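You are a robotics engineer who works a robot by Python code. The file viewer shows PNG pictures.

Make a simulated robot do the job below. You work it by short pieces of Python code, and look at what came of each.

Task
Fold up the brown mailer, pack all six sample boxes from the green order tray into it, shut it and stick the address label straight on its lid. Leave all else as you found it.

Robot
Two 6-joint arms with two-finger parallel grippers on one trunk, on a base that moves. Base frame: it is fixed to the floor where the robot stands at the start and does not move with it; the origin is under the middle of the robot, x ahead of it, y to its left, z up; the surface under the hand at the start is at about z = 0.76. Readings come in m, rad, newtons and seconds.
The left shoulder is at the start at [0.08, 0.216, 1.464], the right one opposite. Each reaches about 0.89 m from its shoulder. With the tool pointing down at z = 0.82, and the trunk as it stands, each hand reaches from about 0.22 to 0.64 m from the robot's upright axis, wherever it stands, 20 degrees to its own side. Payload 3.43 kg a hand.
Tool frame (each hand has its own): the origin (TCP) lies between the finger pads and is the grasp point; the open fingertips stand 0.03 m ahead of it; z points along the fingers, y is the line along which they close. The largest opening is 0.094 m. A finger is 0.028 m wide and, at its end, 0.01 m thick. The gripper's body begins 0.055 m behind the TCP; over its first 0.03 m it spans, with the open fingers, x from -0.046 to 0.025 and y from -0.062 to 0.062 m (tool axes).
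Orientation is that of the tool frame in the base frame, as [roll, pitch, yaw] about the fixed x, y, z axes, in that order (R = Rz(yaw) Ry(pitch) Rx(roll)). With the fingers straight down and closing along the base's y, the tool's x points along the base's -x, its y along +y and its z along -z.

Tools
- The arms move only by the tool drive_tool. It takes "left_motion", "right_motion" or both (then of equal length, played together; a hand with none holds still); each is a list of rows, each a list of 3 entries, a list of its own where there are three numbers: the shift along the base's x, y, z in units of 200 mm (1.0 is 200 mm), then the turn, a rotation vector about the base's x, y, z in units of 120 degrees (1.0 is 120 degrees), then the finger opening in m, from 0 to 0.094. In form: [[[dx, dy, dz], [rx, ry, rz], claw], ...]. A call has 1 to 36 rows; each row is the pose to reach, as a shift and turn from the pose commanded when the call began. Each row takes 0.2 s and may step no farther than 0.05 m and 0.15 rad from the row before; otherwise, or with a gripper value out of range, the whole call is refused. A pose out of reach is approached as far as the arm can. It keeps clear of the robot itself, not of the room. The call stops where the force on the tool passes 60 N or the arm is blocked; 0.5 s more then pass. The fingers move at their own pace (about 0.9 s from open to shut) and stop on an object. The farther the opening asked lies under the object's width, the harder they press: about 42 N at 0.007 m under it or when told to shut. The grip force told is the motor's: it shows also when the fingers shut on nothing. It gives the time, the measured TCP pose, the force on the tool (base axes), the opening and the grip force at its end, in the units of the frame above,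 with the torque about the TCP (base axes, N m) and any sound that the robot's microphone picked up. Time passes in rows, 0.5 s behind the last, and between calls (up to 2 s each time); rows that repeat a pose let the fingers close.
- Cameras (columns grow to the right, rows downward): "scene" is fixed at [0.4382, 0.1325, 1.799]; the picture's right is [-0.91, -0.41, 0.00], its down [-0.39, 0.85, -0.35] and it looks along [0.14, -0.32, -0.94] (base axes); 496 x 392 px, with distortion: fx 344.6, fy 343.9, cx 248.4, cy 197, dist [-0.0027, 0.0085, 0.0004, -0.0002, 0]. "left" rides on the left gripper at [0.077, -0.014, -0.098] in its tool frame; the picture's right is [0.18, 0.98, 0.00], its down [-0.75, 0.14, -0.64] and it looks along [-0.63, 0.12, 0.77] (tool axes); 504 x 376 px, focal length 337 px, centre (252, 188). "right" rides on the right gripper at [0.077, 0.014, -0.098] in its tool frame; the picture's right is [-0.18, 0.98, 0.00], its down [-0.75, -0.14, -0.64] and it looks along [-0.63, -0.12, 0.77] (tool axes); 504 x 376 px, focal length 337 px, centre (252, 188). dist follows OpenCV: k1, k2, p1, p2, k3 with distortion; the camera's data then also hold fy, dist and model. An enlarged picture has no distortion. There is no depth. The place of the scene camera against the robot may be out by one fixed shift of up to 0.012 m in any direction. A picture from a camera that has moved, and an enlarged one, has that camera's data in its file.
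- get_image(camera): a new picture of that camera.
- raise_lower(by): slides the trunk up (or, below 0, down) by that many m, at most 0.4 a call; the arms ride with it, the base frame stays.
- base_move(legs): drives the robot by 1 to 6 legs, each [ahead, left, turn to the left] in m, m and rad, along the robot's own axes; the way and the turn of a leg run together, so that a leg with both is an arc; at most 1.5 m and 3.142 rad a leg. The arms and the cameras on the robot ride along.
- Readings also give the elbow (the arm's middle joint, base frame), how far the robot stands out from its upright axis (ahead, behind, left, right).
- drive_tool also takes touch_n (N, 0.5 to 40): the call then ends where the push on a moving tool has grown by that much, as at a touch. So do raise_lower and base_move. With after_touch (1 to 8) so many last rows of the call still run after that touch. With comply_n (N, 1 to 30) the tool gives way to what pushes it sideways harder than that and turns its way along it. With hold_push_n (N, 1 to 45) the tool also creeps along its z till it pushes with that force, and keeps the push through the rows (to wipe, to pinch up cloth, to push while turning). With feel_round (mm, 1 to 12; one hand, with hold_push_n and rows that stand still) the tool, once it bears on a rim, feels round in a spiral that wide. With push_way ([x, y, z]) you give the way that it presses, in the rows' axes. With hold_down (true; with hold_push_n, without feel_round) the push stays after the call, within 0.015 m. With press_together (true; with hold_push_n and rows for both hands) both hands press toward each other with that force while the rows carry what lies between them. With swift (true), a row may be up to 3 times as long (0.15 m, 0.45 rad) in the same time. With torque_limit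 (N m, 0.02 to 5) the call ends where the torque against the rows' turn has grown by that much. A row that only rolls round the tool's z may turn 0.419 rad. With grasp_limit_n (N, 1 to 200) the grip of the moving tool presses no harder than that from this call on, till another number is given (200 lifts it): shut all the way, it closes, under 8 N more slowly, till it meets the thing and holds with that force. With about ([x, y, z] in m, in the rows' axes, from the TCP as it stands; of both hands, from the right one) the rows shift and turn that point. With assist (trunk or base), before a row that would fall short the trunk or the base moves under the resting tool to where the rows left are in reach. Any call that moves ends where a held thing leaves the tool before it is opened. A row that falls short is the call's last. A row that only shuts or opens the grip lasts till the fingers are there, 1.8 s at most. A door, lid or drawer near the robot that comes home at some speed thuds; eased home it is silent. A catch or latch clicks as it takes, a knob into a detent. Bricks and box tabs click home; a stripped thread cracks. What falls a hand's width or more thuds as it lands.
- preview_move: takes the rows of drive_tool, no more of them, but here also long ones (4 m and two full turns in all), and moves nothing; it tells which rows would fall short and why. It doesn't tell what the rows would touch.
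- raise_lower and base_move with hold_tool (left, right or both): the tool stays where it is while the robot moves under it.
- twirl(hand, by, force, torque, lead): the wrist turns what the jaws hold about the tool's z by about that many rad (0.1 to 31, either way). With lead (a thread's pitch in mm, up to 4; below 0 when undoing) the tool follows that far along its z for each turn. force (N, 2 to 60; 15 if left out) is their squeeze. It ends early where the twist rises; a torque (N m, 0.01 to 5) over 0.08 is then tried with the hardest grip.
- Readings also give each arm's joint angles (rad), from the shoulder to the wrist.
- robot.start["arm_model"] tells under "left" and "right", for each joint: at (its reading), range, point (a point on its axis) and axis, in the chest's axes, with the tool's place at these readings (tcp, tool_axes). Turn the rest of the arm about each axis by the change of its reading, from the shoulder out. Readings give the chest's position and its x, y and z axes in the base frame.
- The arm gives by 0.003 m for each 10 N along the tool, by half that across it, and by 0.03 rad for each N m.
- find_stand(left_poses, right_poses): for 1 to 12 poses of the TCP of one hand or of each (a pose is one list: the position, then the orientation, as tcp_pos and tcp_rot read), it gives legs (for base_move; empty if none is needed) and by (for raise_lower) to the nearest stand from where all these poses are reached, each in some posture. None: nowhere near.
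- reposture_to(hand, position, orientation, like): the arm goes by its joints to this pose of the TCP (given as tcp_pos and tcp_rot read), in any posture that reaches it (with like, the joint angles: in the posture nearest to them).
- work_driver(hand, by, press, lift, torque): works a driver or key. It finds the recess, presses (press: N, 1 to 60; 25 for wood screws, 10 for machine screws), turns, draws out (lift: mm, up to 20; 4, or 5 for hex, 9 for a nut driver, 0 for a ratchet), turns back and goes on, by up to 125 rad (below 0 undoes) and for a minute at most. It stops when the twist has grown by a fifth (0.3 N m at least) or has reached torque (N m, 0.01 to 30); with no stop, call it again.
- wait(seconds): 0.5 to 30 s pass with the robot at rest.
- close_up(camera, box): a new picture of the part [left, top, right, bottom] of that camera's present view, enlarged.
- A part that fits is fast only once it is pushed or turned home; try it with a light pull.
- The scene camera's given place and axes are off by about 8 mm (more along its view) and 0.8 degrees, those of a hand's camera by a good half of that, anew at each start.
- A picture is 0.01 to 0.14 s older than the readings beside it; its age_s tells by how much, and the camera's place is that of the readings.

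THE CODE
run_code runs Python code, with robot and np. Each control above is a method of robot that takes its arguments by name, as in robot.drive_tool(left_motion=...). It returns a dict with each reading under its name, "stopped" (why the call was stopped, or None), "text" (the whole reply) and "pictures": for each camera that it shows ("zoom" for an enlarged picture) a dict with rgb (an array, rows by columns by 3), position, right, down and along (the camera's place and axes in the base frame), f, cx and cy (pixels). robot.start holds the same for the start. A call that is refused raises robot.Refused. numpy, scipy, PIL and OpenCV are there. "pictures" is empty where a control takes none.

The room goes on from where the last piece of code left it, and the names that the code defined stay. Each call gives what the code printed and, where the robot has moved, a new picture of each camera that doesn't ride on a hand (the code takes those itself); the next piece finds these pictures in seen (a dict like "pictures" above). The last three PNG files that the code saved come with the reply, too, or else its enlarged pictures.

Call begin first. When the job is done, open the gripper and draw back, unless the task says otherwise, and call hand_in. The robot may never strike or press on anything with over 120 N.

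Request:
begin()

```text
The code runs in /workdir/runs/start0.
time: 0.0
left_tcp_pos: [0.5179, 0.1219, 1.0217]
left_tcp_rot: [3.141, 0.001, 3.14]
left_force: [0.0, -0.2, 0.0]
left_ft_torque: [0.04, -0.01, -0.05]
left_gripper_width: 0.0944
left_grasp_force: 0.0
left_joint angles: [-0.213, 0.304, 0.0, 1.696, 0.0, -2.0, 0.213]
left_elbow: [0.2224, 0.1863, 1.1303]
right_tcp_pos: [0.4511, -0.2714, 0.9459]
right_tcp_rot: [-3.141, 0.003, 3.14]
right_force: [-0.7, 0.6, 0.2]
right_ft_torque: [0.0, -0.01, -0.03]
right_gripper_width: 0.0938
right_grasp_force: 0.1
right_joint angles: [0.148, 0.058, 0.0, 1.777, -0.002, -1.833, -0.15]
right_elbow: [0.1376, -0.2211, 1.1045]
trunk travel left (down, up): [-0.795, 0.045]
robot x, y, heading: [-0.0001, -0.0018, 0.002]
stands out: [0.565, 0.332, 0.304, 0.333]
chest position: [0.0009, -0.0009, 1.4636]
chest axes: [[1.0, 0.0, -0.0002], [0.0, 1.0, 0.0], [0.0002, 0.0, 1.0]]
at 0 s; pictures: scene
```

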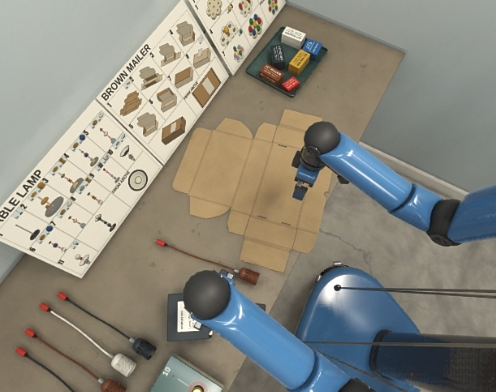

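```python
import numpy as np, cv2
from PIL import Image
print(robot.start.keys())
print(robot.start.get('arm_model'))
def save(p,name):
    Image.fromarray(p['rgb']).save(name)
r=robot.close_up(camera='scene',box=[90,10,250,170]); 
print(r['text']); p=r['pictures']['zoom']; print(p['rgb'].shape); save(p,'a.png')
r=robot.get_image(camera='left'); save(r['pictures']['left'],'b.png')
r=robot.get_image(camera='right'); save(r['pictures']['right'],'c.png')
```

```text
dict_keys(['stopped', 'text', 'time', 'left_tcp_pos', 'left_tcp_rot', 'left_force', 'left_ft_torque', 'left_gripper_width', 'left_grasp_force', 'left_joint angles', 'left_elbow', 'right_tcp_pos', 'right_tcp_rot', 'right_force', 'right_ft_torque', 'right_gripper_width', 'right_grasp_force', 'right_joint angles', 'right_elbow', 'trunk travel left (down, up)', 'robot x, y, heading', 'stands out', 'chest position', 'chest axes', 'pictures', 'arm_model'])
{'left': {'at': [-0.2138, 0.30404, 0.0, 1.69646, 0.0, -2.0005, 0.21363], 'range': [[-1.8675, 1.8675], [-1.15192, 2.16421], [0.0, 0.0], [0.03491, 2.56563], [-2.86234, 2.86234], [-2.00713, 2.00713], [-3.00197, 3.00197]], 'point': [[0.0797, 0.2157, 0.1021], [0.0797, 0.2157, 0.0002], [0.1115, 0.2088, -0.1035], [0.2203, 0.1851, -0.3345], [0.3257, 0.1623, -0.3258], [0.5175, 0.1206, -0.2357], [0.5175, 0.1206, -0.3057]], 'axis': [[-0.0002, 0.0, 1.0], [-0.2122, -0.9772, 0.0], [0.0, 0.0, 0.0], [-0.2122, -0.9772, 0.0], [-0.8883, 0.1929, -0.4168], [-0.2122, -0.9772, -0.0001], [-0.0003, 0.0, 1.0]], 'slides': [False, False, False, False, False, False, False], 'tcp': [0.5175, 0.1206, -0.4407], 'tool_axes': [[-1.0, 0.0001, -0.0003], [0.0001, 1.0, 0.0], [0.0003, 0.0, -1.0]]}, 'right': {'at': [0.14905, 0.05742, 0.0, 1.77622, -0.00087, -1.83294, -0.14975], 'range': [[-1.8675, 1.8675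], [-1.15192, 2.16421], [0.0, 0.0], [0.03491, 2.56563], [-2.86234, 2.86234], [-2.00713, 2.00713], [-3.00197, 3.00197]], 'point': [[0.0797, -0.2156, 0.1021], [0.0797, -0.2156, 0.0002], [0.0859, -0.2165, -0.1083], [0.1369, -0.2242, -0.3595], [0.2434, -0.2402, -0.3688], [0.4496, -0.2711, -0.3127], [0.4497, -0.2712, -0.3827]], 'axis': [[0.0002, 0.0, -1.0], [-0.1484, -0.9889, 0.0], [0.0, 0.0, 0.0], [-0.1484, -0.9889, 0.0], [0.9549, -0.1433, 0.26], [-0.1487, -0.9889, 0.0009], [0.0007, -0.001, -1.0]], 'slides': [False, False, False, False, False, False, False], 'tcp': [0.4498, -0.2713, -0.5177], 'tool_axes': [[-1.0, -0.0006, -0.0007], [-0.0005, 1.0, -0.001], [0.0007, -0.001, -1.0]]}}
2.42 times; it has an f, cx and cy of its own
(388, 496, 3)
at 0 s; pictures: a.png, b.png, c.png
```

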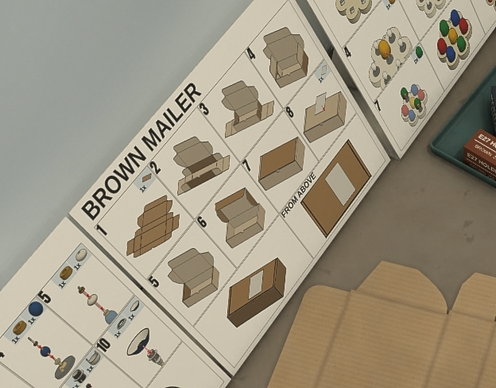

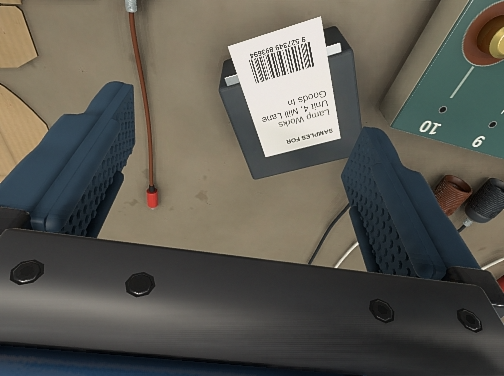

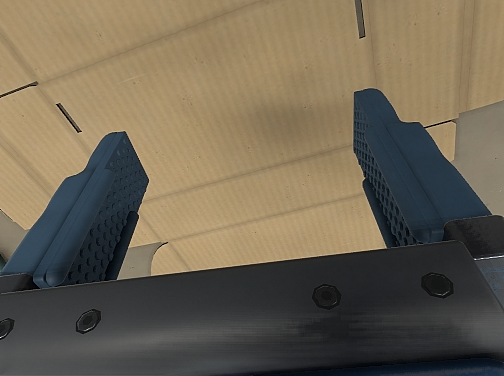

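```python
def zoom(cam,box,name=None,scale=2):
    r=robot.close_up(camera=cam,box=box); p=r['pictures']['zoom']
    if name:
        im=Image.fromarray(p['rgb']); im=im.resize((int(im.width*scale),int(im.height*scale)),Image.LANCZOS); im.save(name)
    return p
z1=zoom('scene',[100,80,180,160],'a.png')
z2=zoom('scene',[150,20,230,110],'b.png')
z3=zoom('scene',[160,95,350,285],'c.png')
for k,v in z3.items():
    if k!='rgb': print(k,v)
print({k:v for k,v in robot.start['pictures']['scene'].items() if k!='rgb'})
```

```text
position [0.4382 0.1325 1.799 ]
right [-0.9109 -0.4127  0.    ]
down [-0.3867  0.8535 -0.3492]
along [ 0.1441 -0.3181 -0.937 ]
f 701.9
cx 234.4
cy 208.2
age_s 0.028
{'position': array([0.4382, 0.1325, 1.799 ]), 'right': array([-0.9109, -0.4127,  0.    ]), 'down': array([-0.3867,  0.8535, -0.3492]), 'along': array([ 0.1441, -0.3181, -0.937 ]), 'f': 344.6, 'cx': 248.4, 'cy': 197.0, 'fy': 343.9, 'dist': array([-0.0027,  0.0085,  0.0004, -0.0002,  0.    ]), 'model': 'radial', 'age_s': 0.028}
at 0 s; pictures: a.png, b.png, c.png
```

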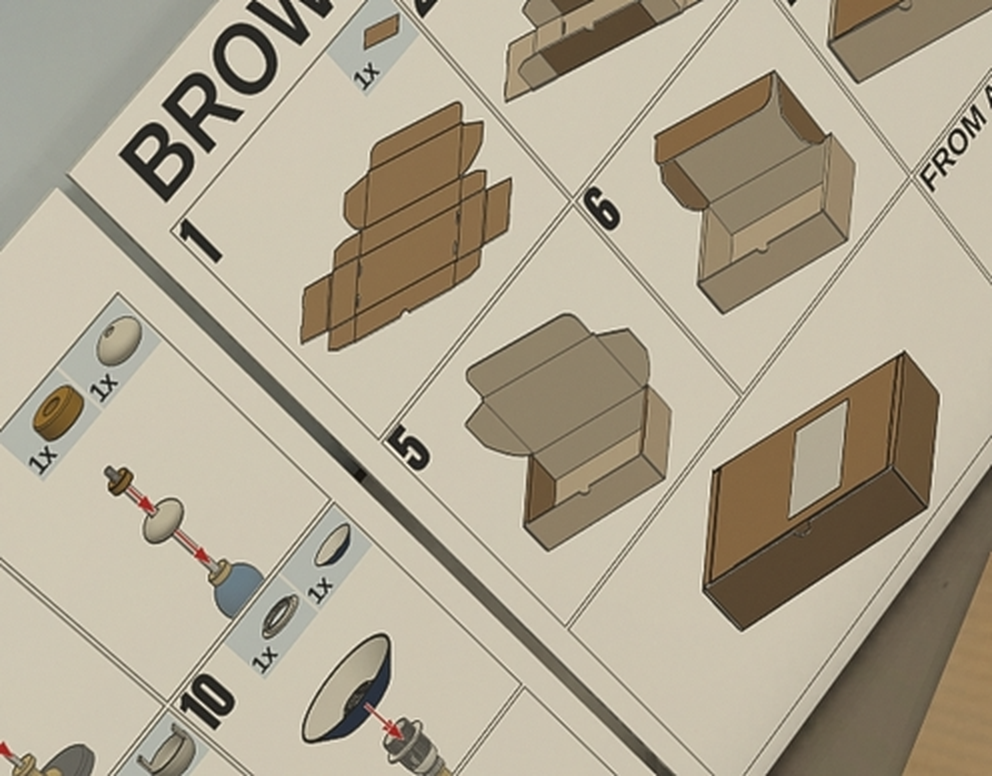

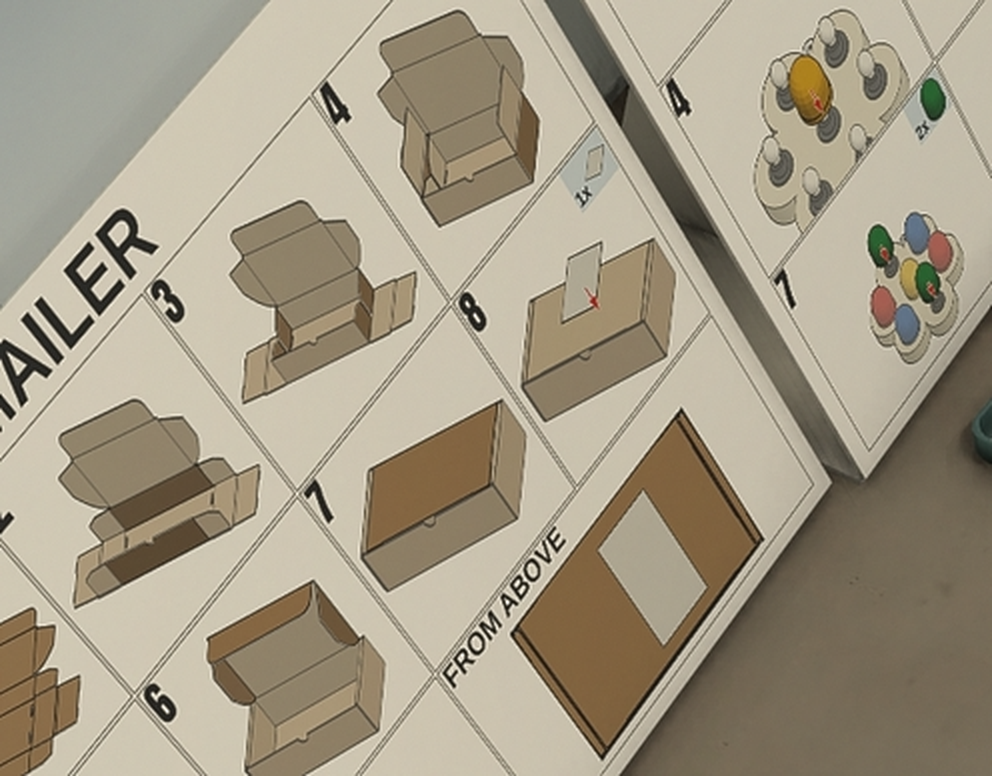

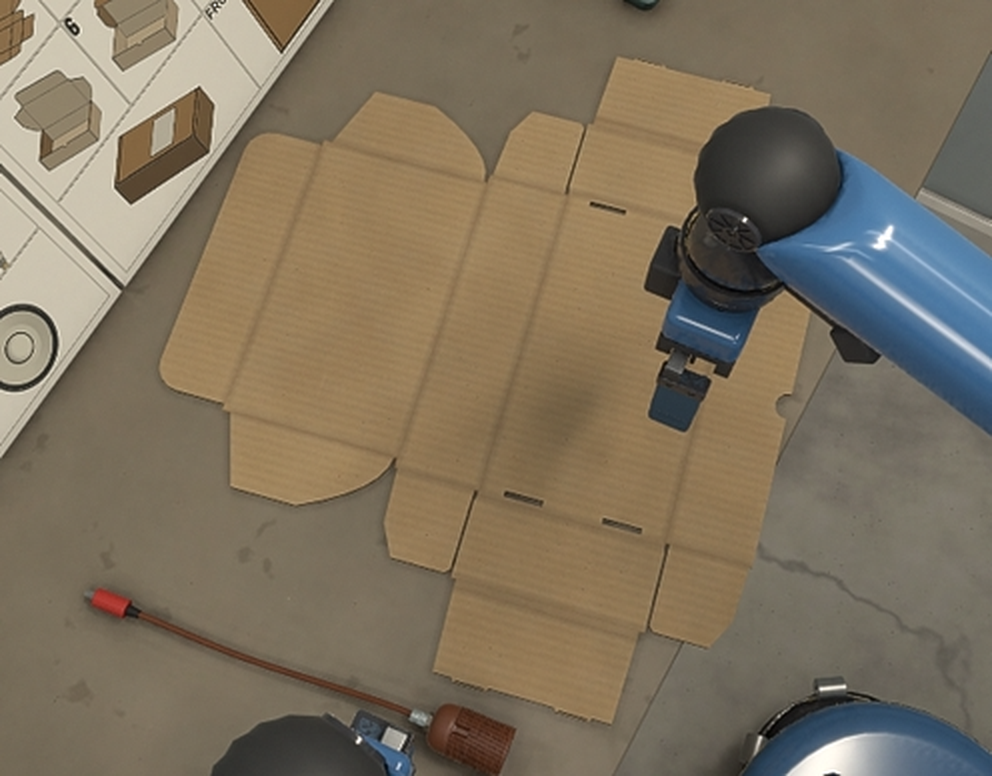

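```python
from scipy.spatial.transform import Rotation as Rot
def proj(p,X):
    X=np.asarray(X,float); d=X-p['position']
    x=d@p['right']; y=d@p['down']; z=d@p['along']
    u=x/z; v=y/z
    if 'dist' in p:
        k1,k2,p1,p2,k3=p['dist']; r2=u*u+v*v; s=1+k1*r2+k2*r2**2+k3*r2**3
        u,v=u*s+2*p1*u*v+p2*(r2+2*u*u), v*s+p1*(r2+2*v*v)+2*p2*u*v
    return np.stack([p['f']*u+p['cx'],p.get('fy',p['f'])*v+p['cy']],-1)
def ray(p,u,v):
    d=p['along']+p['right']*(u-p['cx'])/p['f']+p['down']*(v-p['cy'])/p.get('fy',p['f'])
    return d/np.linalg.norm(d)
def hit(p,u,v,z):
    d=ray(p,u,v); return p['position']+d*(z-p['position'][2])/d[2]
def ortho(p,x0,x1,y0,y1,z,res=0.001,name=None,grid=0.05):
    # image: up=+x, left=+y
    xs=np.arange(x1,x0,-res); ys=np.arange(y1,y0,-res)
    Y,X=np.meshgrid(ys,xs); P=np.stack([X,Y,np.full_like(X,z)],-1)
    uv=proj(p,P).astype(np.float32)
    im=cv2.remap(p['rgb'],uv[...,0],uv[...,1],cv2.INTER_CUBIC)
    if grid:
        im=im.copy()
        for x in np.arange(np.ceil(x0/grid)*grid,x1,grid):
            r=int(round((x1-x)/res)); cv2.line(im,(0,r),(12,r),(255,0,0),1); cv2.putText(im,'%.2f'%x,(14,r+4),0,0.4,(255,0,0),1)
            for y in np.arange(np.ceil(y0/grid)*grid,y1,grid):
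                c=int(round((y1-y)/res)); cv2.drawMarker(im,(c,r),(255,0,0),cv2.MARKER_CROSS,5,1)
        for y in np.arange(np.ceil(y0/grid)*grid,y1,grid):
            c=int(round((y1-y)/res)); cv2.putText(im,'%.2f'%y,(c-16,12),0,0.4,(255,0,0),1)
    if name: Image.fromarray(im).save(name)
    return im
s=robot.get_image(camera='scene')['pictures']['scene']
ortho(s,0.1,1.15,-0.95,0.6,0.76,0.0013,'a.png',0.1)
for c in ['left','right']:
    p=robot.get_image(camera=c)['pictures'][c]; print({k:v for k,v in p.items() if k!='rgb'})
zoom('scene',[235,15,335,105],'b.png')
```

```text
{'position': array([0.4402, 0.1059, 1.1203]), 'right': array([-0.1847,  0.9828,  0.0021]), 'down': array([0.7532, 0.1403, 0.6427]), 'along': array([ 0.6313,  0.1203, -0.7661]), 'f': 337.2, 'cx': 252.0, 'cy': 188.0, 'age_s': 0.023}
{'position': array([ 0.3724, -0.2576,  1.0427]), 'right': array([ 1.840e-01,  9.829e-01, -9.000e-04]), 'down': array([ 0.7533, -0.1404,  0.6424]), 'along': array([ 0.6314, -0.1189, -0.7663]), 'f': 337.2, 'cx': 252.0, 'cy': 188.0, 'age_s': 0.04}
at 0 s; pictures: a.png, b.png
```

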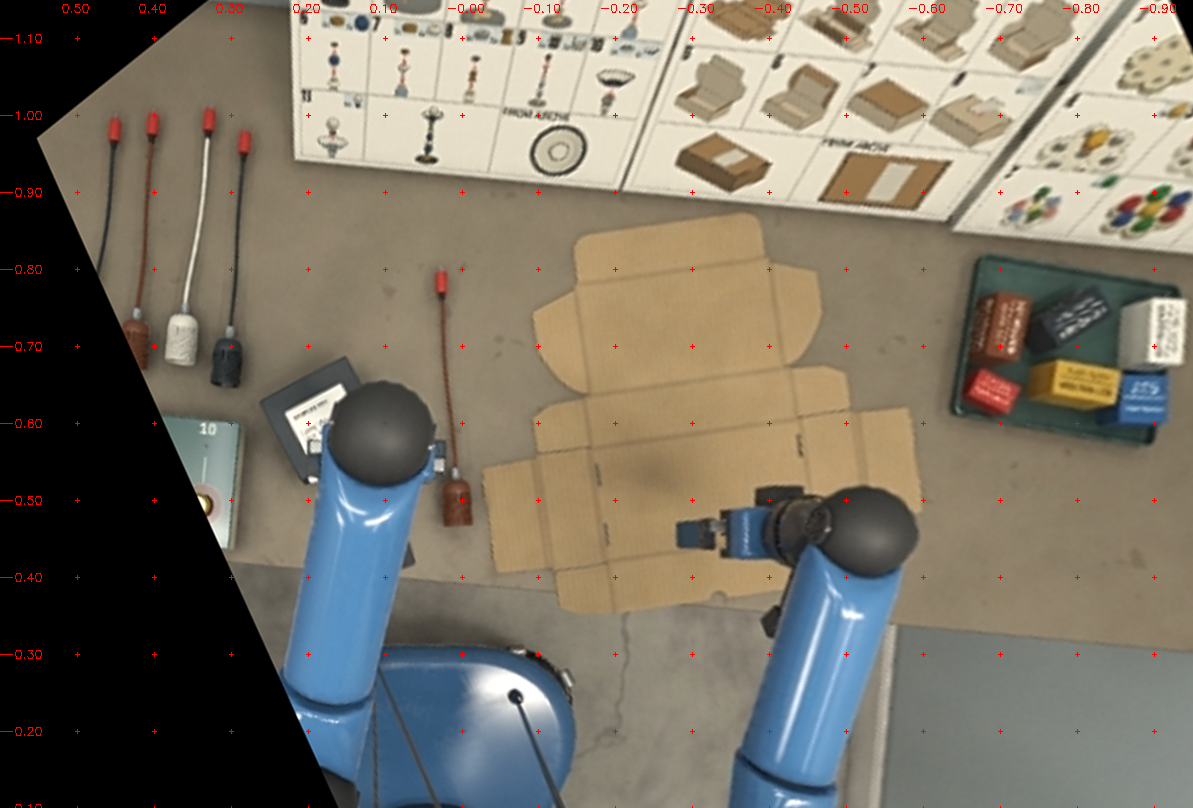

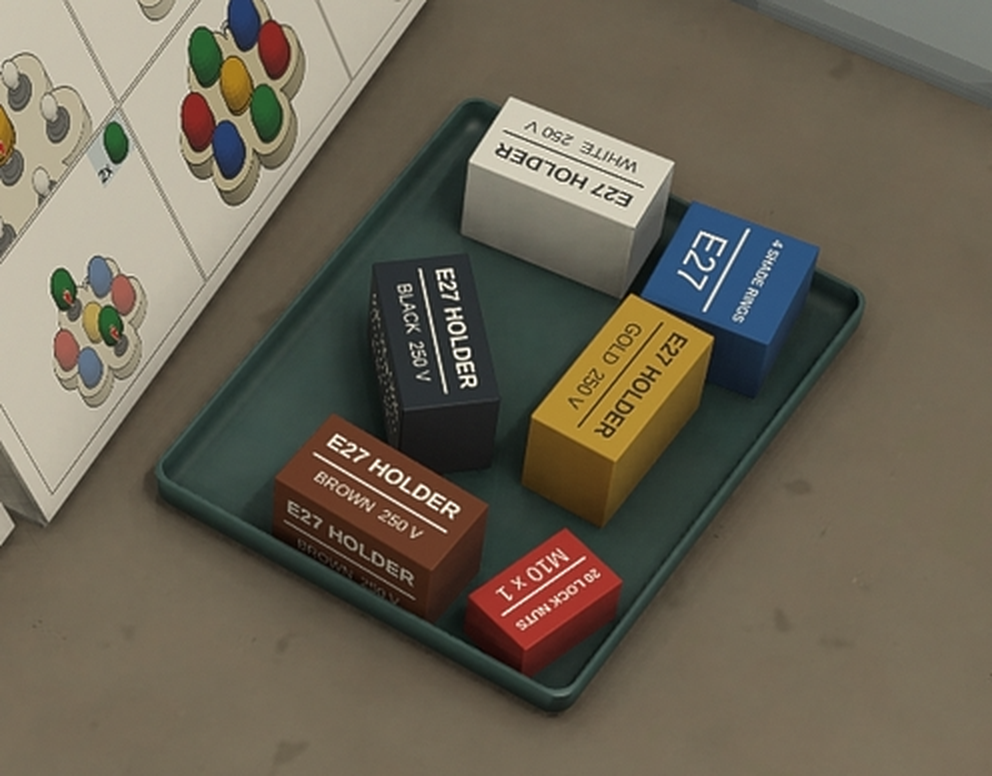

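```python
ST={'r':robot.start}
CMD={}
def Rm(rpy): return Rot.from_euler('xyz',rpy).as_matrix()
def rpy(R): return Rot.from_matrix(R).as_euler('xyz')
def rv(v): return Rot.from_rotvec(np.asarray(v,float)).as_matrix()
def Rz(d): return rv([0,0,np.radians(d)])
def Ry(d): return rv([0,np.radians(d),0])
def Rx(d): return rv([np.radians(d),0,0])
def meas(h):
    r=ST['r']; return np.array(r[h+'_tcp_pos'],float),Rm(r[h+'_tcp_rot'])
GR={'left':0.094,'right':0.094}
def sync(h=None):
    for k in ([h] if h else ['left','right']): CMD[k]=meas(k)
sync()
def upd(r):
    ST['r']=r; return r
def show(hs=('left','right')):
    r=ST['r']
    for h in hs:
        p,R=meas(h)
        print(h,'p',np.round(p,4),'z',np.round(R[:,2],2),'y',np.round(R[:,1],2),'F',r[h+'_force'],'T',r[h+'_ft_torque'],'w',r[h+'_gripper_width'],'g',r[h+'_grasp_force'],'q',np.round(r[h+'_joint angles'],2), 'err',np.round((p-CMD[h][0])*1000,1))
    if r.get('stopped'): print('STOPPED:',r['stopped'])
    for l in r['text'].split('\n'):
        if 'sound' in l.lower() or 'heard' in l.lower() or 'micro' in l.lower(): print(l)
def interp(p0,R0,p1,R1,n):
    w=Rot.from_matrix(R1@R0.T).as_rotvec()
    return [(p0+(p1-p0)*k/n, rv(w*k/n)@R0) for k in range(1,n+1)]
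def nsteps(p0,R0,p1,R1,ds,da):
    return max(1,int(np.ceil(np.linalg.norm(p1-p0)/ds-1e-9)),int(np.ceil(np.linalg.norm(Rot.from_matrix(R1@R0.T).as_rotvec())/da-1e-9)))
def expand(h,wps,ds,da):
    p0,R0=CMD[h]; g=GR[h]; out=[]
    for w in wps:
        p1=p0 if w[0] is None else np.asarray(w[0],float); R1=R0 if (len(w)<2 or w[1] is None) else w[1]
        if len(w)>2 and w[2] is not None: g=w[2]
        for p,R in interp(p0,R0,p1,R1,nsteps(p0,R0,p1,R1,ds,da)): out.append((p,R,g))
        p0,R0=p1,R1
    return out
def torows(h,seq):
    p0,R0=CMD[h]
    return [[[float(x) for x in (p-p0)/0.2],[float(x) for x in Rot.from_matrix(R@R0.T).as_rotvec()/np.radians(120)],float(g)] for p,R,g in seq]
LOG=[]
def play(seqs,quiet=False,**kw):
    n=max(len(s) for s in seqs.values())
    for h in seqs: seqs[h]=seqs[h]+[seqs[h][-1]]*(n-len(seqs[h]))
    i=0
    while i<n:
        m=36
        while m>1 and any(np.linalg.norm(Rot.from_matrix(q[1]@CMD[h][1].T).as_rotvec())>2.6 for h in seqs for q in seqs[h][i:i+m]): m-=1
        a={h+'_motion':torows(h,seqs[h][i:i+m]) for h in seqs}
        r=upd(robot.drive_tool(**a,**kw)); LOG.append(r['text'])
        for h in seqs:
            q=seqs[h][i:i+m][-1]; GR[h]=q[2]
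            CMD[h]=(q[0].copy(),q[1].copy())
            if r['stopped'] or 'hold_push_n' in kw or 'comply_n' in kw: sync(h)
            elif np.linalg.norm(meas(h)[0]-q[0])>0.012: print('!! off target',h,np.round(meas(h)[0]-q[0],4)); 
        if r['stopped']: break
        i+=m
    if not quiet: show(tuple(seqs))
    return r
def go(left=None,right=None,ds=0.03,da=0.12,**kw):
    seqs={}
    if left is not None: seqs['left']=expand('left',left,ds,da)
    if right is not None: seqs['right']=expand('right',right,ds,da)
    return play(seqs,**kw)
def mv(h,*wps,**kw): return go(**{h:list(wps)},**kw)
def grip(h,g,n=2,**kw): return play({h:[(CMD[h][0],CMD[h][1],g)]*n},**kw)
def pic(c,name=None,scale=2):
    p=robot.get_image(camera=c)['pictures'][c]
    if name:
        im=Image.fromarray(p['rgb']); im.resize((int(im.width*scale),int(im.height*scale)),Image.LANCZOS).save(name)
    return p
DOWN=np.diag([-1.,1,-1])
r=mv('right',([0.30,-0.50,0.98],DOWN))
print(r['text'])
```

```text
right p [ 0.3016 -0.501   0.9796] z [ 0.  0. -1.] y [0. 1. 0.] F [-0.2, -0.5, 0.6] T [0.0, 0.0, -0.01] w 0.0938 g 0.1 q [ 0.91  0.04  0.    1.91  0.   -1.95 -0.91] err [ 1.6 -1.  -0.4]
time: 2.5
left_tcp_pos: [0.5176, 0.1216, 1.0218]
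left_tcp_rot: [3.141, 0.001, 3.14]
left_force: [-0.8, 0.2, -0.8]
left_ft_torque: [0.02, 0.01, -0.03]
left_gripper_width: 0.0944
left_grasp_force: 0.0
left_joint angles: [-0.215, 0.304, 0.0, 1.696, 0.0, -2.0, 0.215]
left_elbow: [0.2208, 0.1877, 1.128]
right_tcp_pos: [0.3016, -0.501, 0.9796]
right_tcp_rot: [3.14, 0.003, 3.14]
right_force: [-0.2, -0.5, 0.6]
right_ft_torque: [0.0, 0.0, -0.01]
right_gripper_width: 0.0938
right_grasp_force: 0.1
right_joint angles: [0.913, 0.038, 0.0, 1.909, 0.002, -1.946, -0.913]
right_elbow: [0.1102, -0.2559, 1.1026]
right joints allow a turn about the tool's z of: [3.84, -2.094]
trunk travel left (down, up): [-0.795, 0.045]
robot x, y, heading: [-0.0001, -0.0018, 0.002]
stands out: [0.565, 0.332, 0.304, 0.562]
chest position: [0.0008, -0.0013, 1.4636]
chest axes: [[1.0, 0.0, -0.0001], [0.0, 1.0, 0.0002], [0.0001, -0.0002, 1.0]]
at 3 s; pictures: scene
```

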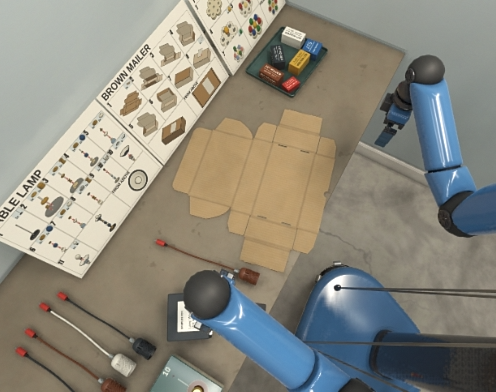

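```python
SC=robot.start['pictures']['scene']
def mosaic(x0,x1,y0,y1,z,res=0.0006,name=None,grid=0.05,tile=0.17,fix=None):
    xs=np.arange(x1,x0,-res); ys=np.arange(y1,y0,-res)
    Y,X=np.meshgrid(ys,xs); P=np.stack([X,Y,np.full_like(X,z)],-1)
    out=np.zeros(X.shape+(3,),np.uint8)
    nx=int(np.ceil((x1-x0)/tile)); ny=int(np.ceil((y1-y0)/tile))
    ri=np.linspace(0,X.shape[0],nx+1).astype(int); ci=np.linspace(0,X.shape[1],ny+1).astype(int)
    for i in range(nx):
        for j in range(ny):
            Q=P[ri[i]:ri[i+1],ci[j]:ci[j+1]]
            uv=proj(SC,Q.reshape(-1,3)[::7]); b=[uv[:,0].min()-3,uv[:,1].min()-3,uv[:,0].max()+3,uv[:,1].max()+3]
            b=[max(0,b[0]),max(0,b[1]),min(496,b[2]),min(392,b[3])]
            p=robot.close_up(camera='scene',box=[int(v) for v in b])['pictures']['zoom']
            if fix: p=fix(p)
            uv=proj(p,Q).astype(np.float32)
            out[ri[i]:ri[i+1],ci[j]:ci[j+1]]=cv2.remap(p['rgb'],uv[...,0],uv[...,1],cv2.INTER_CUBIC)
    raw=out.copy()
    if grid:
        for x in np.arange(np.ceil(x0/grid)*grid,x1,grid):
            r=int(round((x1-x)/res)); cv2.putText(out,'%.2f'%x,(2,r+4),0,0.4,(255,0,0),1)
            for y in np.arange(np.ceil(y0/grid)*grid,y1,grid):
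                c=int(round((y1-y)/res)); cv2.drawMarker(out,(c,r),(255,0,0),cv2.MARKER_CROSS,5,1)
        for y in np.arange(np.ceil(y0/grid)*grid,y1,grid):
            c=int(round((y1-y)/res)); cv2.putText(out,'%.2f'%y,(c-16,12),0,0.4,(255,0,0),1)
    if name: Image.fromarray(out).save(name)
    return raw
M0=mosaic(0.32,0.92,-0.63,0.03,0.762,0.0005,'a.png')
print(M0.shape)
```

```text
(1201, 1320, 3)
at 3 s; pictures: a.png
```

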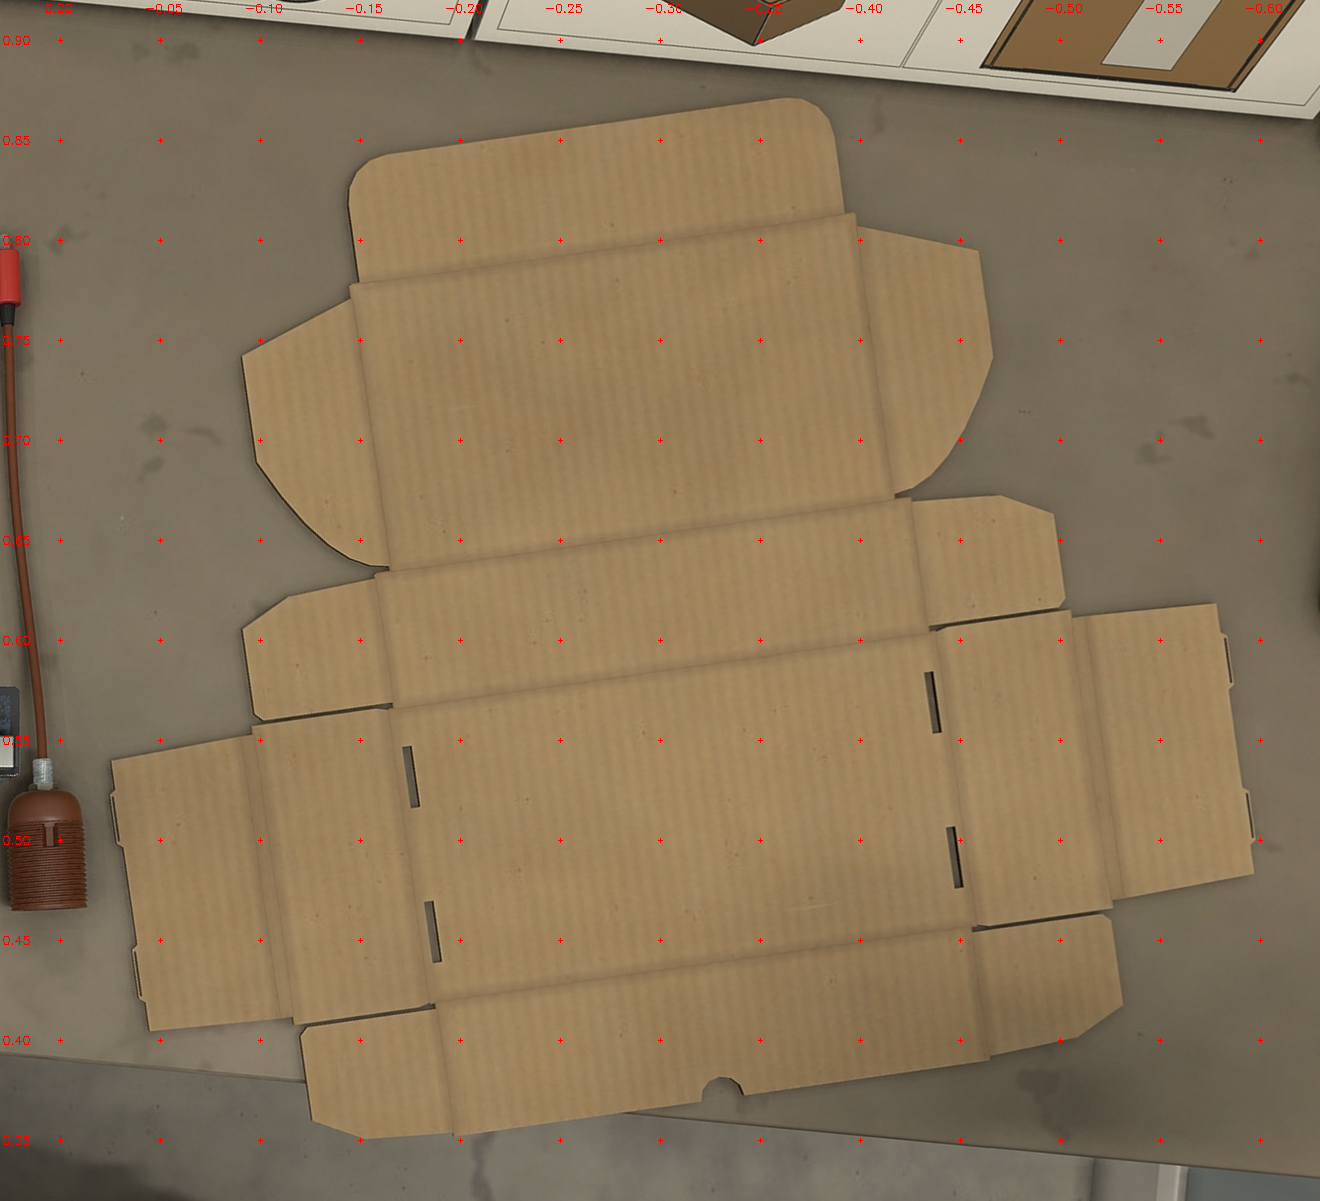

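```python
AM=robot.start['arm_model']
def fk(h,q,chest=None,caxes=None):
    m=AM[h]; R=np.eye(3); t=np.zeros(3); pts=[]
    for i in range(7):
        pt=np.array(m['point'][i]); pts.append(R@pt+t)
        a=np.array(m['axis'][i])
        if np.linalg.norm(a)<0.5: continue
        Ri=rv(a/np.linalg.norm(a)*(q[i]-m['at'][i])); ti=pt-Ri@pt
        t=R@ti+t; R=R@Ri
    p=R@np.array(m['tcp'])+t; Rt=R@np.array(m['tool_axes']).T
    if chest is None: chest=np.array(ST['r']['chest position']); caxes=np.array(ST['r']['chest axes']).T
    return caxes@p+chest, caxes@Rt, np.array(pts)@caxes.T+chest
print(fk('right',ST['r']['right_joint angles']))
from scipy.optimize import least_squares
IDX=[0,1,3,4,5,6]
def ik(h,p,R,q0=None,chest=None,caxes=None):
    if q0 is None: q0=ST['r'][h+'_joint angles']
    rg=np.array(AM[h]['range'])[IDX]; x0=np.clip(np.array(q0)[IDX],rg[:,0]+1e-4,rg[:,1]-1e-4)
    def full(x):
        q=np.zeros(7); q[IDX]=x; return q
    def f(x):
        pp,RR,_=fk(h,full(x),chest,caxes)
        return np.r_[pp-p,0.2*Rot.from_matrix(RR@R.T).as_rotvec()]
    s=least_squares(f,x0,bounds=(rg[:,0],rg[:,1]),max_nfev=60)
    return full(s.x),np.linalg.norm(s.fun)
pic('right','a.png')
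R=Ry(-30)@DOWN
print(ik('right',np.array([0.33,-0.40,0.86]),R))
```

```text
(array([ 0.30090368, -0.50133604,  0.98015493]), array([[-9.99997867e-01, -7.54168384e-04,  2.09630410e-03],
       [-8.52292019e-04,  1.00000021e+00,  5.51730259e-04],
       [-2.09737327e-03,  5.50500325e-04, -9.99998421e-01]]), array([[ 0.08051021, -0.21692042,  1.56564891],
       [ 0.08050568, -0.21688594,  1.46374891],
       [ 0.08306632, -0.22012001,  1.3551465 ],
       [ 0.11156739, -0.25700809,  1.10297852],
       [ 0.17762427, -0.34252278,  1.10588853],
       [ 0.30045232, -0.50142722,  1.1851546 ],
       [ 0.30061519, -0.50144553,  1.11515465]]))
(array([ 0.89487131, -0.3148596 ,  0.        ,  1.78053318,  0.43995366,
       -1.15695879, -1.01078503]), np.float64(5.525438619582875e-10))
at 3 s; pictures: a.png
```

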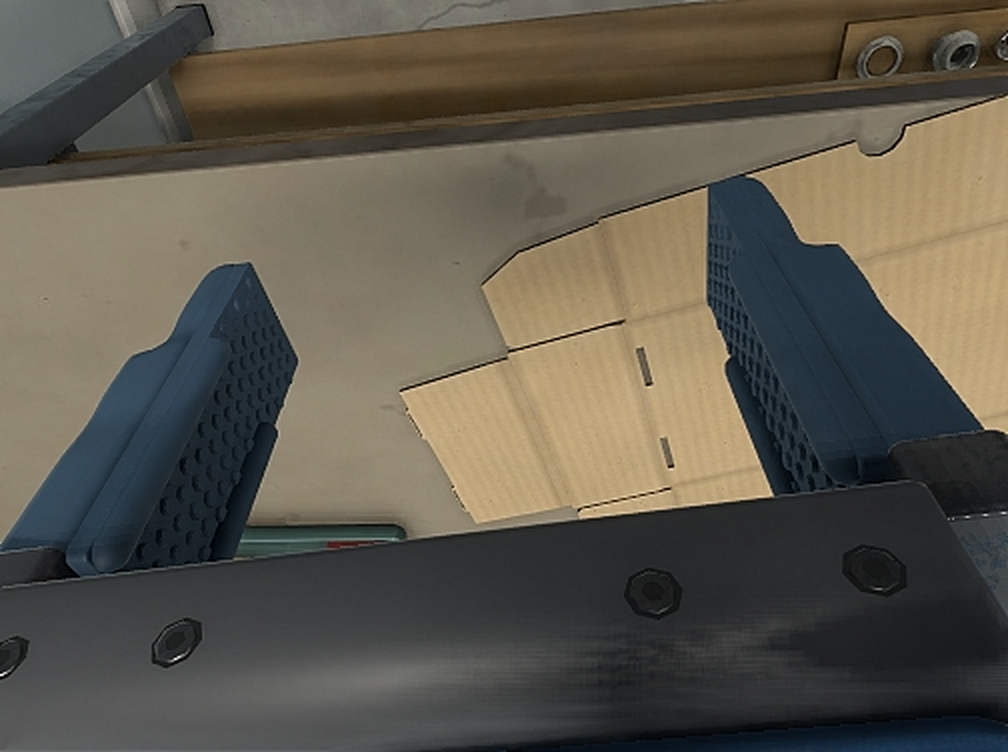

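```python
print(hit(SC,357,146,0),hit(SC,420,176,0), hit(SC,404,51,0.76), hit(SC,290,5,0.76))
mv('right',([0.36,-0.28,0.98],DOWN))
mv('left',([0.40,0.26,1.0],DOWN))
r=upd(robot.base_move(legs=[[0,-0.31,0]])); sync(); print(r['text'])
```

```text
[ 2.64194181e-01 -1.03552008e+00  2.22044605e-16] [-1.23471262e-01 -9.98618309e-01 -2.22044605e-16] [ 0.30247388 -1.00930855  0.76      ] [ 0.78829252 -1.04986655  0.76      ]
right p [ 0.3591 -0.2791  0.9791] z [ 0. -0. -1.] y [ 0.  1. -0.] F [0.1, 0.9, -0.3] T [-0.06, 0.02, -0.04] w 0.0938 g 0.0 q [ 0.23 -0.16  0.    2.12 -0.   -1.95 -0.23] err [-0.9  0.9 -0.9]
!! off target left [ 0.0854 -0.1001  0.014 ]
left p [0.4854 0.1599 1.014 ] z [ 0.01  0.   -1.  ] y [0. 1. 0.] F [0.0, 0.0, 0.1] T [0.03, -0.01, 0.0] w 0.0944 g 0.1 q [-0.14  0.19  0.    1.83 -0.   -2.01  0.14] err [  85.4 -100.1   14. ]
time: 8.9
left_tcp_pos: [0.4862, -0.151, 1.0132]
left_tcp_rot: [3.139, 0.009, 3.141]
left_force: [0.3, -0.4, -0.3]
left_ft_torque: [-0.02, -0.03, 0.04]
left_gripper_width: 0.0944
left_grasp_force: 0.0
left_joint angles: [-0.138, 0.192, 0.0, 1.826, -0.003, -2.009, 0.136]
left_elbow: [0.1817, -0.108, 1.114]
right_tcp_pos: [0.3596, -0.5906, 0.9805]
right_tcp_rot: [3.14, 0.003, 3.14]
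right_force: [-0.4, 0.2, 0.1]
right_ft_torque: [0.02, -0.02, -0.01]
right_gripper_width: 0.0938
right_grasp_force: 0.0
right_joint angles: [0.227, -0.164, 0.0, 2.119, -0.002, -1.953, -0.229]
right_elbow: [0.0577, -0.5197, 1.0992]
trunk travel left (down, up): [-0.795, 0.045]
robot x, y, heading: [0.0003, -0.3093, -0.006]
stands out: [0.531, 0.332, 0.333, 0.343]
chest position: [0.0002, -0.3109, 1.4634]
chest axes: [[1.0, -0.0001, -0.0002], [0.0001, 1.0, 0.0009], [0.0002, -0.0009, 1.0]]
at 9 s; pictures: scene
```

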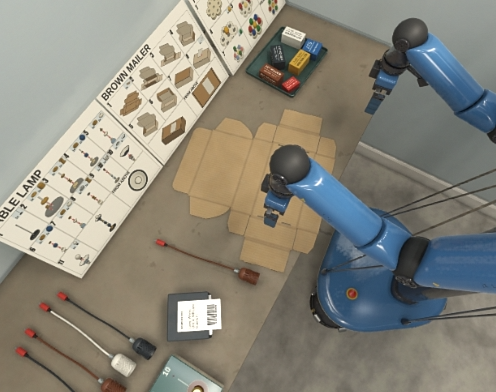

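```python
KEYS=('time:','left_','right_','trunk travel','robot x','stands out','chest ')
def extra(r):
    return [l for l in r['text'].split('\n') if not l.startswith(KEYS) and 'joints allow' not in l and l.strip()]
def show(hs=('left','right')):
    r=ST['r']
    for h in hs:
        p,R=meas(h)
        print(h[0].upper(),'p',np.round(p,4),'z',np.round(R[:,2],2),'y',np.round(R[:,1],2),'F',r[h+'_force'],'T',r[h+'_ft_torque'],'w',r[h+'_gripper_width'],'g',r[h+'_grasp_force'],'q',np.round(np.array(r[h+'_joint angles'])[IDX],2), 'err',np.round((p-CMD[h][0])*1000,1))
    if r.get('stopped'): print('STOPPED:',r['stopped'])
    for l in extra(r): print('  >',l)
def play(seqs,quiet=False,**kw):
    n=max(len(s) for s in seqs.values())
    for h in seqs: seqs[h]=seqs[h]+[seqs[h][-1]]*(n-len(seqs[h]))
    i=0; bad=False
    while i<n:
        m=36
        while m>1 and any(np.linalg.norm(Rot.from_matrix(q[1]@CMD[h][1].T).as_rotvec())>2.6 for h in seqs for q in seqs[h][i:i+m]): m-=1
        a={h+'_motion':torows(h,seqs[h][i:i+m]) for h in seqs}
        r=upd(robot.drive_tool(**a,**kw)); LOG.append(r['text'])
        for h in seqs:
            q=seqs[h][i:i+m][-1]; GR[h]=q[2]
            CMD[h]=(q[0].copy(),q[1].copy())
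            pm,Rm_=meas(h)
            if r['stopped'] or 'hold_push_n' in kw or 'comply_n' in kw: sync(h)
            elif np.linalg.norm(pm-q[0])>0.010 or Rot.from_matrix(Rm_@q[1].T).magnitude()>0.07:
                print('!! off target',h,np.round(pm-q[0],4),round(Rot.from_matrix(Rm_@q[1].T).magnitude(),3)); sync(h); bad=True
        if r['stopped'] or bad: break
        i+=m
        if i<n and not quiet:
            for l in extra(r): print('  >>',l)
    r['bad']=bad or bool(r['stopped'])
    if not quiet or r['bad']: show(tuple(seqs))
    return r
np.set_printoptions(suppress=True,linewidth=200)
R=Rz(25)@Ry(-40)@DOWN
r=mv('right',([0.29,-0.58,0.90],R),([0.29,-0.58,0.80],R))
p=pic('right','a.png'); print(p['position'])
```

```text
!! off target right [ 0.0412 -0.0074  0.1455] 0.478
R p [ 0.3312 -0.5874  0.9455] z [ 0.28  0.08 -0.96] y [-0.18  0.98  0.04] F [-0.5, -0.4, -0.3] T [-0.01, 0.0, 0.01] w 0.0938 g 0.1 q [ 0.39 -0.41  2.18  0.18 -1.54 -0.55] err [0. 0. 0.]
  > right hand out of reach, approached as far as the arm can: row 4 (row 4: the arm would meet the robot's body; short by 0.017 m and 0.122 rad)
[ 0.2257 -0.5941  1.0183]
at 10 s; pictures: scene, a.png
```

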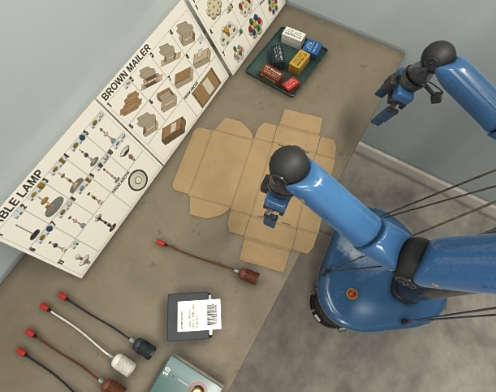

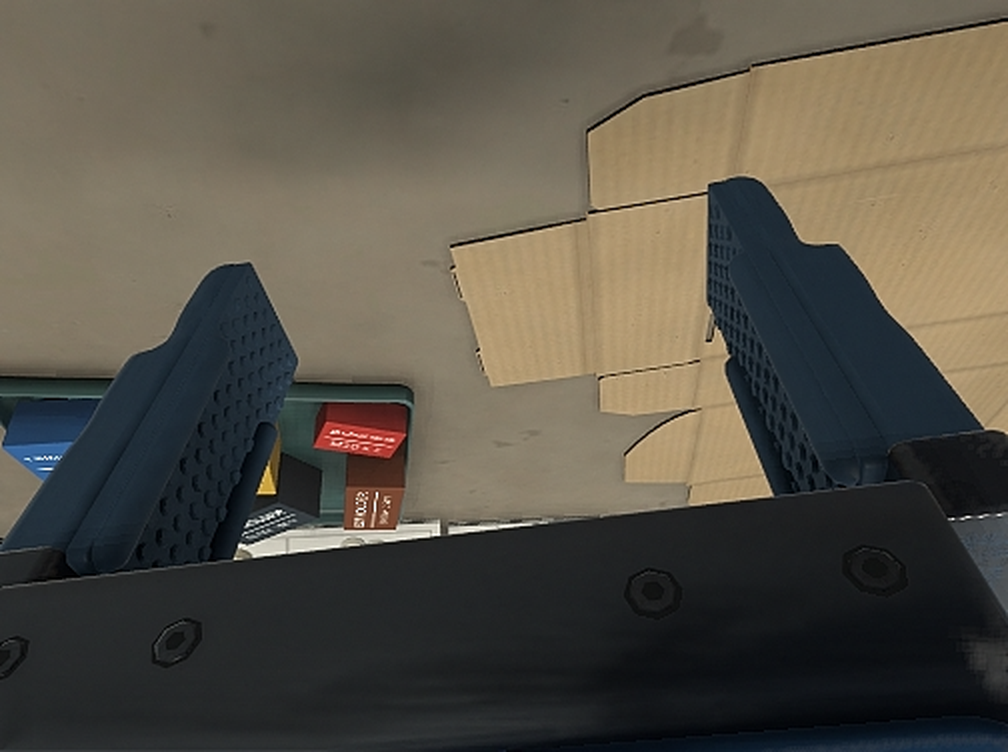

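```python
r=upd(robot.base_move(legs=[[-0.2,0,0]])); sync(); show()
R=Rz(25)@Ry(-42)@DOWN
r=mv('right',([0.27,-0.58,0.92],R),([0.27,-0.58,0.795],R))
p=pic('right','a.png'); print(p['position'])
```

```text
L p [ 0.2839 -0.1492  1.0141] z [ 0.01  0.   -1.  ] y [-0.  1.  0.] F [-1.0, 0.4, 0.0] T [-0.01, 0.0, 0.01] w 0.0944 g 0.0 q [-0.14  0.19  1.83 -0.   -2.01  0.14] err [0. 0. 0.]
R p [ 0.1275 -0.5854  0.9466] z [ 0.28  0.08 -0.96] y [-0.18  0.98  0.03] F [-0.4, -0.4, 0.0] T [-0.01, -0.02, 0.03] w 0.0938 g 0.1 q [ 0.39 -0.41  2.18  0.18 -1.54 -0.54] err [0. 0. 0.]
R p [ 0.2725 -0.5825  0.7946] z [ 0.61  0.28 -0.74] y [-0.42  0.91 -0.  ] F [0.4, -0.4, -0.2] T [0.03, 0.02, 0.02] w 0.0938 g 0.0 q [ 0.4  -0.08  1.27  0.75 -0.8  -1.27] err [ 2.5 -2.5 -0.4]
[ 0.1552 -0.6202  0.8162]
at 15 s; pictures: scene, a.png
```

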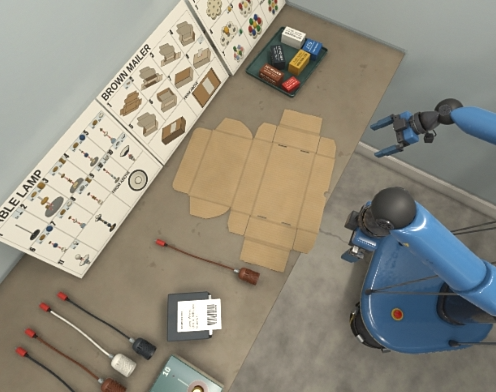

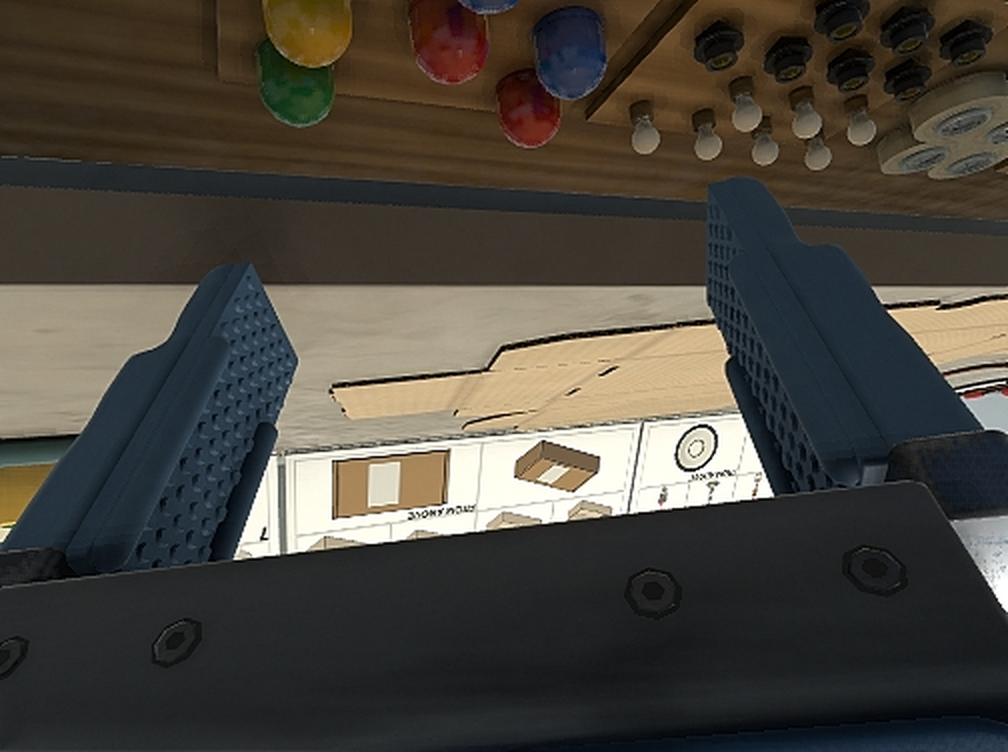

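```python
def zoom(cam,box,name=None,scale=2,flip=None):
    r=robot.close_up(camera=cam,box=[int(b) for b in box]); p=r['pictures']['zoom']
    if flip is None: flip=False
    if name:
        im=Image.fromarray(p['rgb'][::-1,::-1] if flip else p['rgb']); im=im.resize((int(im.width*scale),int(im.height*scale)),Image.LANCZOS); im.save(name)
    return p
za=zoom('right',[155,140,275,230],'a.png',flip=True)
zb=zoom('right',[240,130,360,220],'b.png',flip=True)
zc=zoom('right',[400,120,504,200],'c.png',flip=True)
print({k:v for k,v in za.items() if k!='rgb'})
```

```text
{'position': array([ 0.1552, -0.6202,  0.8162]), 'right': array([-0.2925,  0.9489,  0.1188]), 'down': array([ 0.1792, -0.0676,  0.9815]), 'along': array([ 0.9393,  0.3084, -0.1502]), 'f': 1408.9, 'cx': 406.6, 'cy': 200.5, 'age_s': 0.026}
at 15 s; pictures: a.png, b.png, c.png
```

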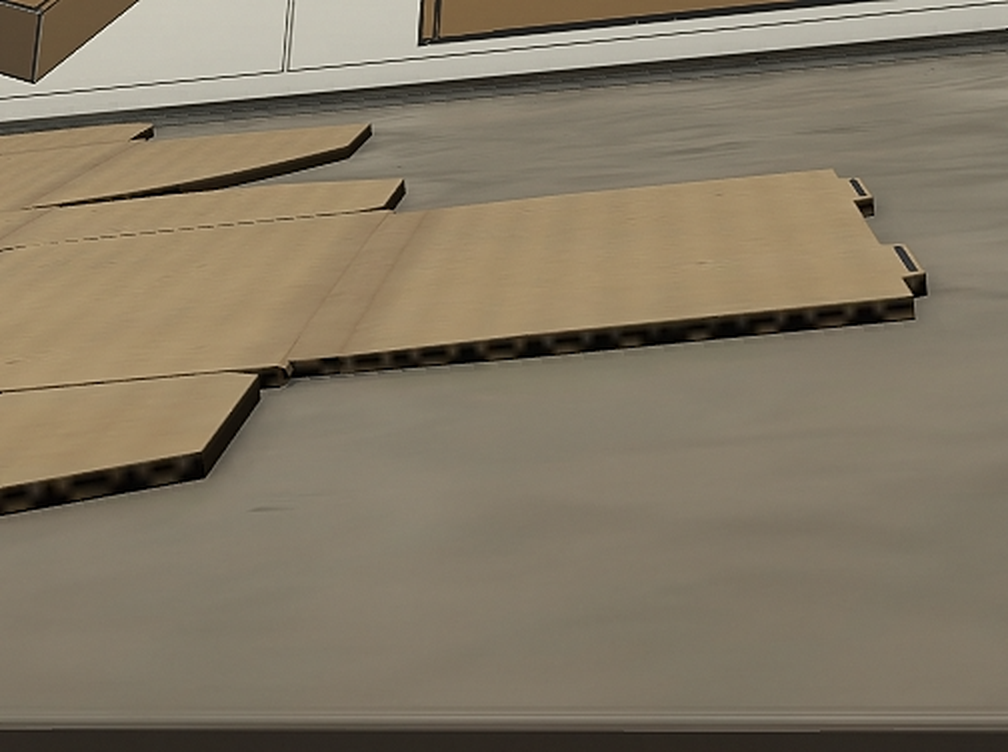

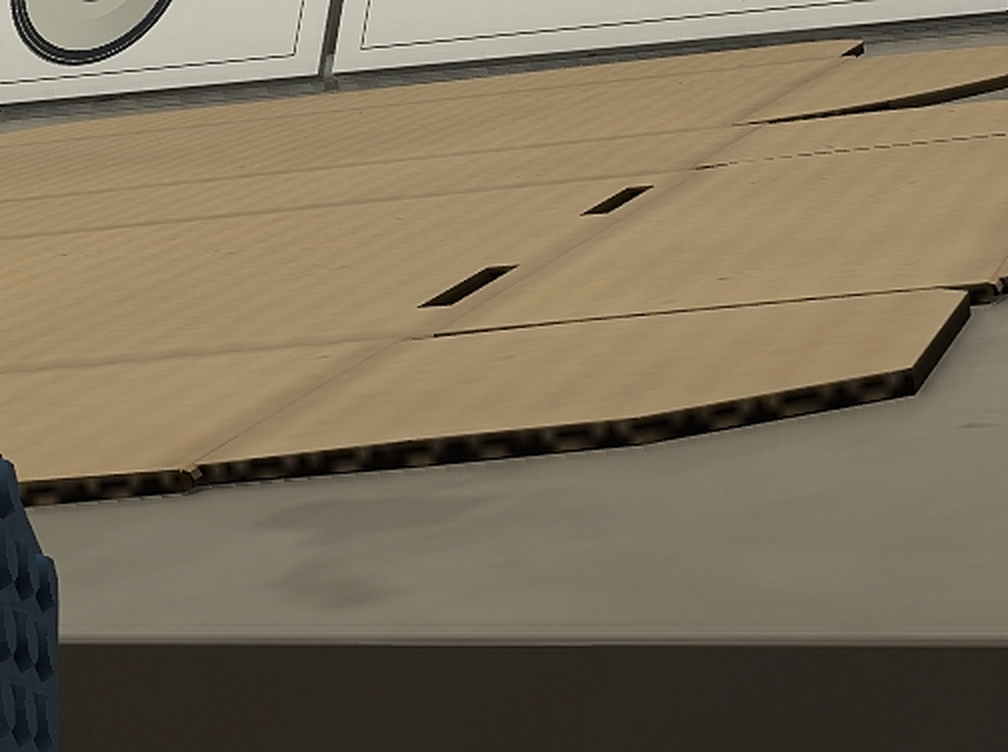

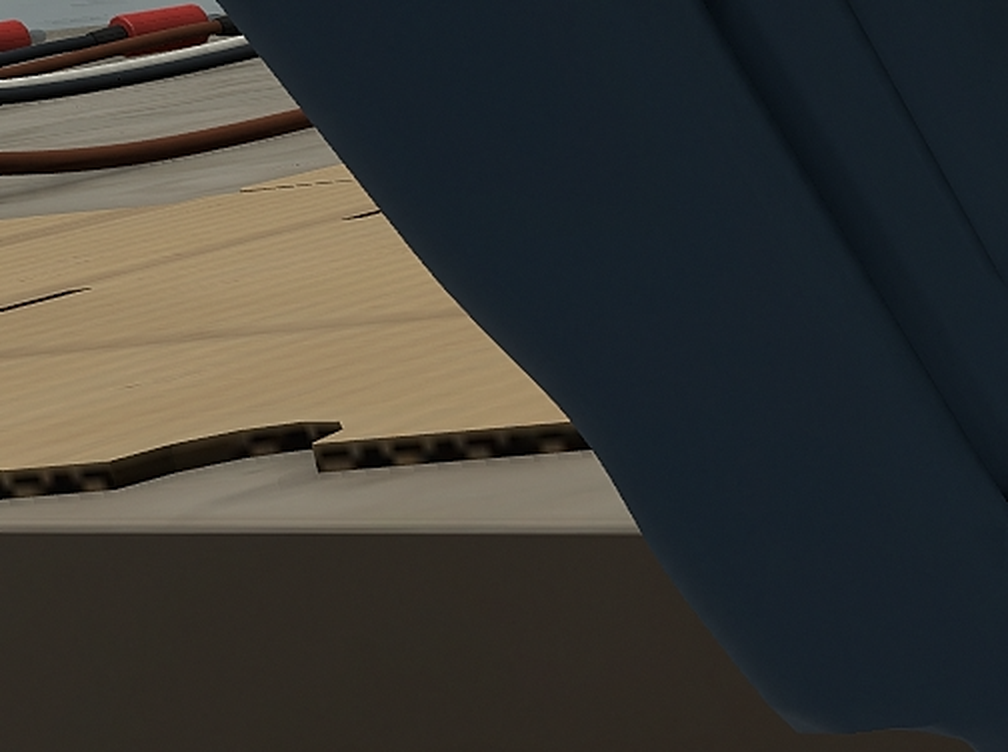

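```python
def frame(z,y):
    z=np.array(z,float); z/=np.linalg.norm(z); y=np.array(y,float); y=y-z*(y@z); y/=np.linalg.norm(y)
    return np.stack([np.cross(y,z),y,z],1)
def prev(h,*wps,ds=0.05,da=0.15):
    seq=expand(h,list(wps),ds,da)
    if len(seq)>36: seq=[seq[int(round(i))] for i in np.linspace(0,len(seq)-1,36)]
    r=robot.preview_move(**{h+'_motion':torows(h,seq)}); print(r['text']); return r
R=frame([1,0.4,0],[-0.4,1,0])
r=mv('right',([0.27,-0.58,0.95],None))
prev('right',([0.42,-0.42,1.0],R))
```

```text
R p [ 0.2701 -0.5806  0.9487] z [ 0.61  0.28 -0.75] y [-0.42  0.91 -0.  ] F [-0.4, 0.6, -0.3] T [0.01, -0.03, 0.02] w 0.0938 g 0.1 q [ 0.4  -0.18  1.88  0.55 -1.21 -0.91] err [ 0.1 -0.6 -1.3]
every row is in reach
at 16 s; pictures: scene
```

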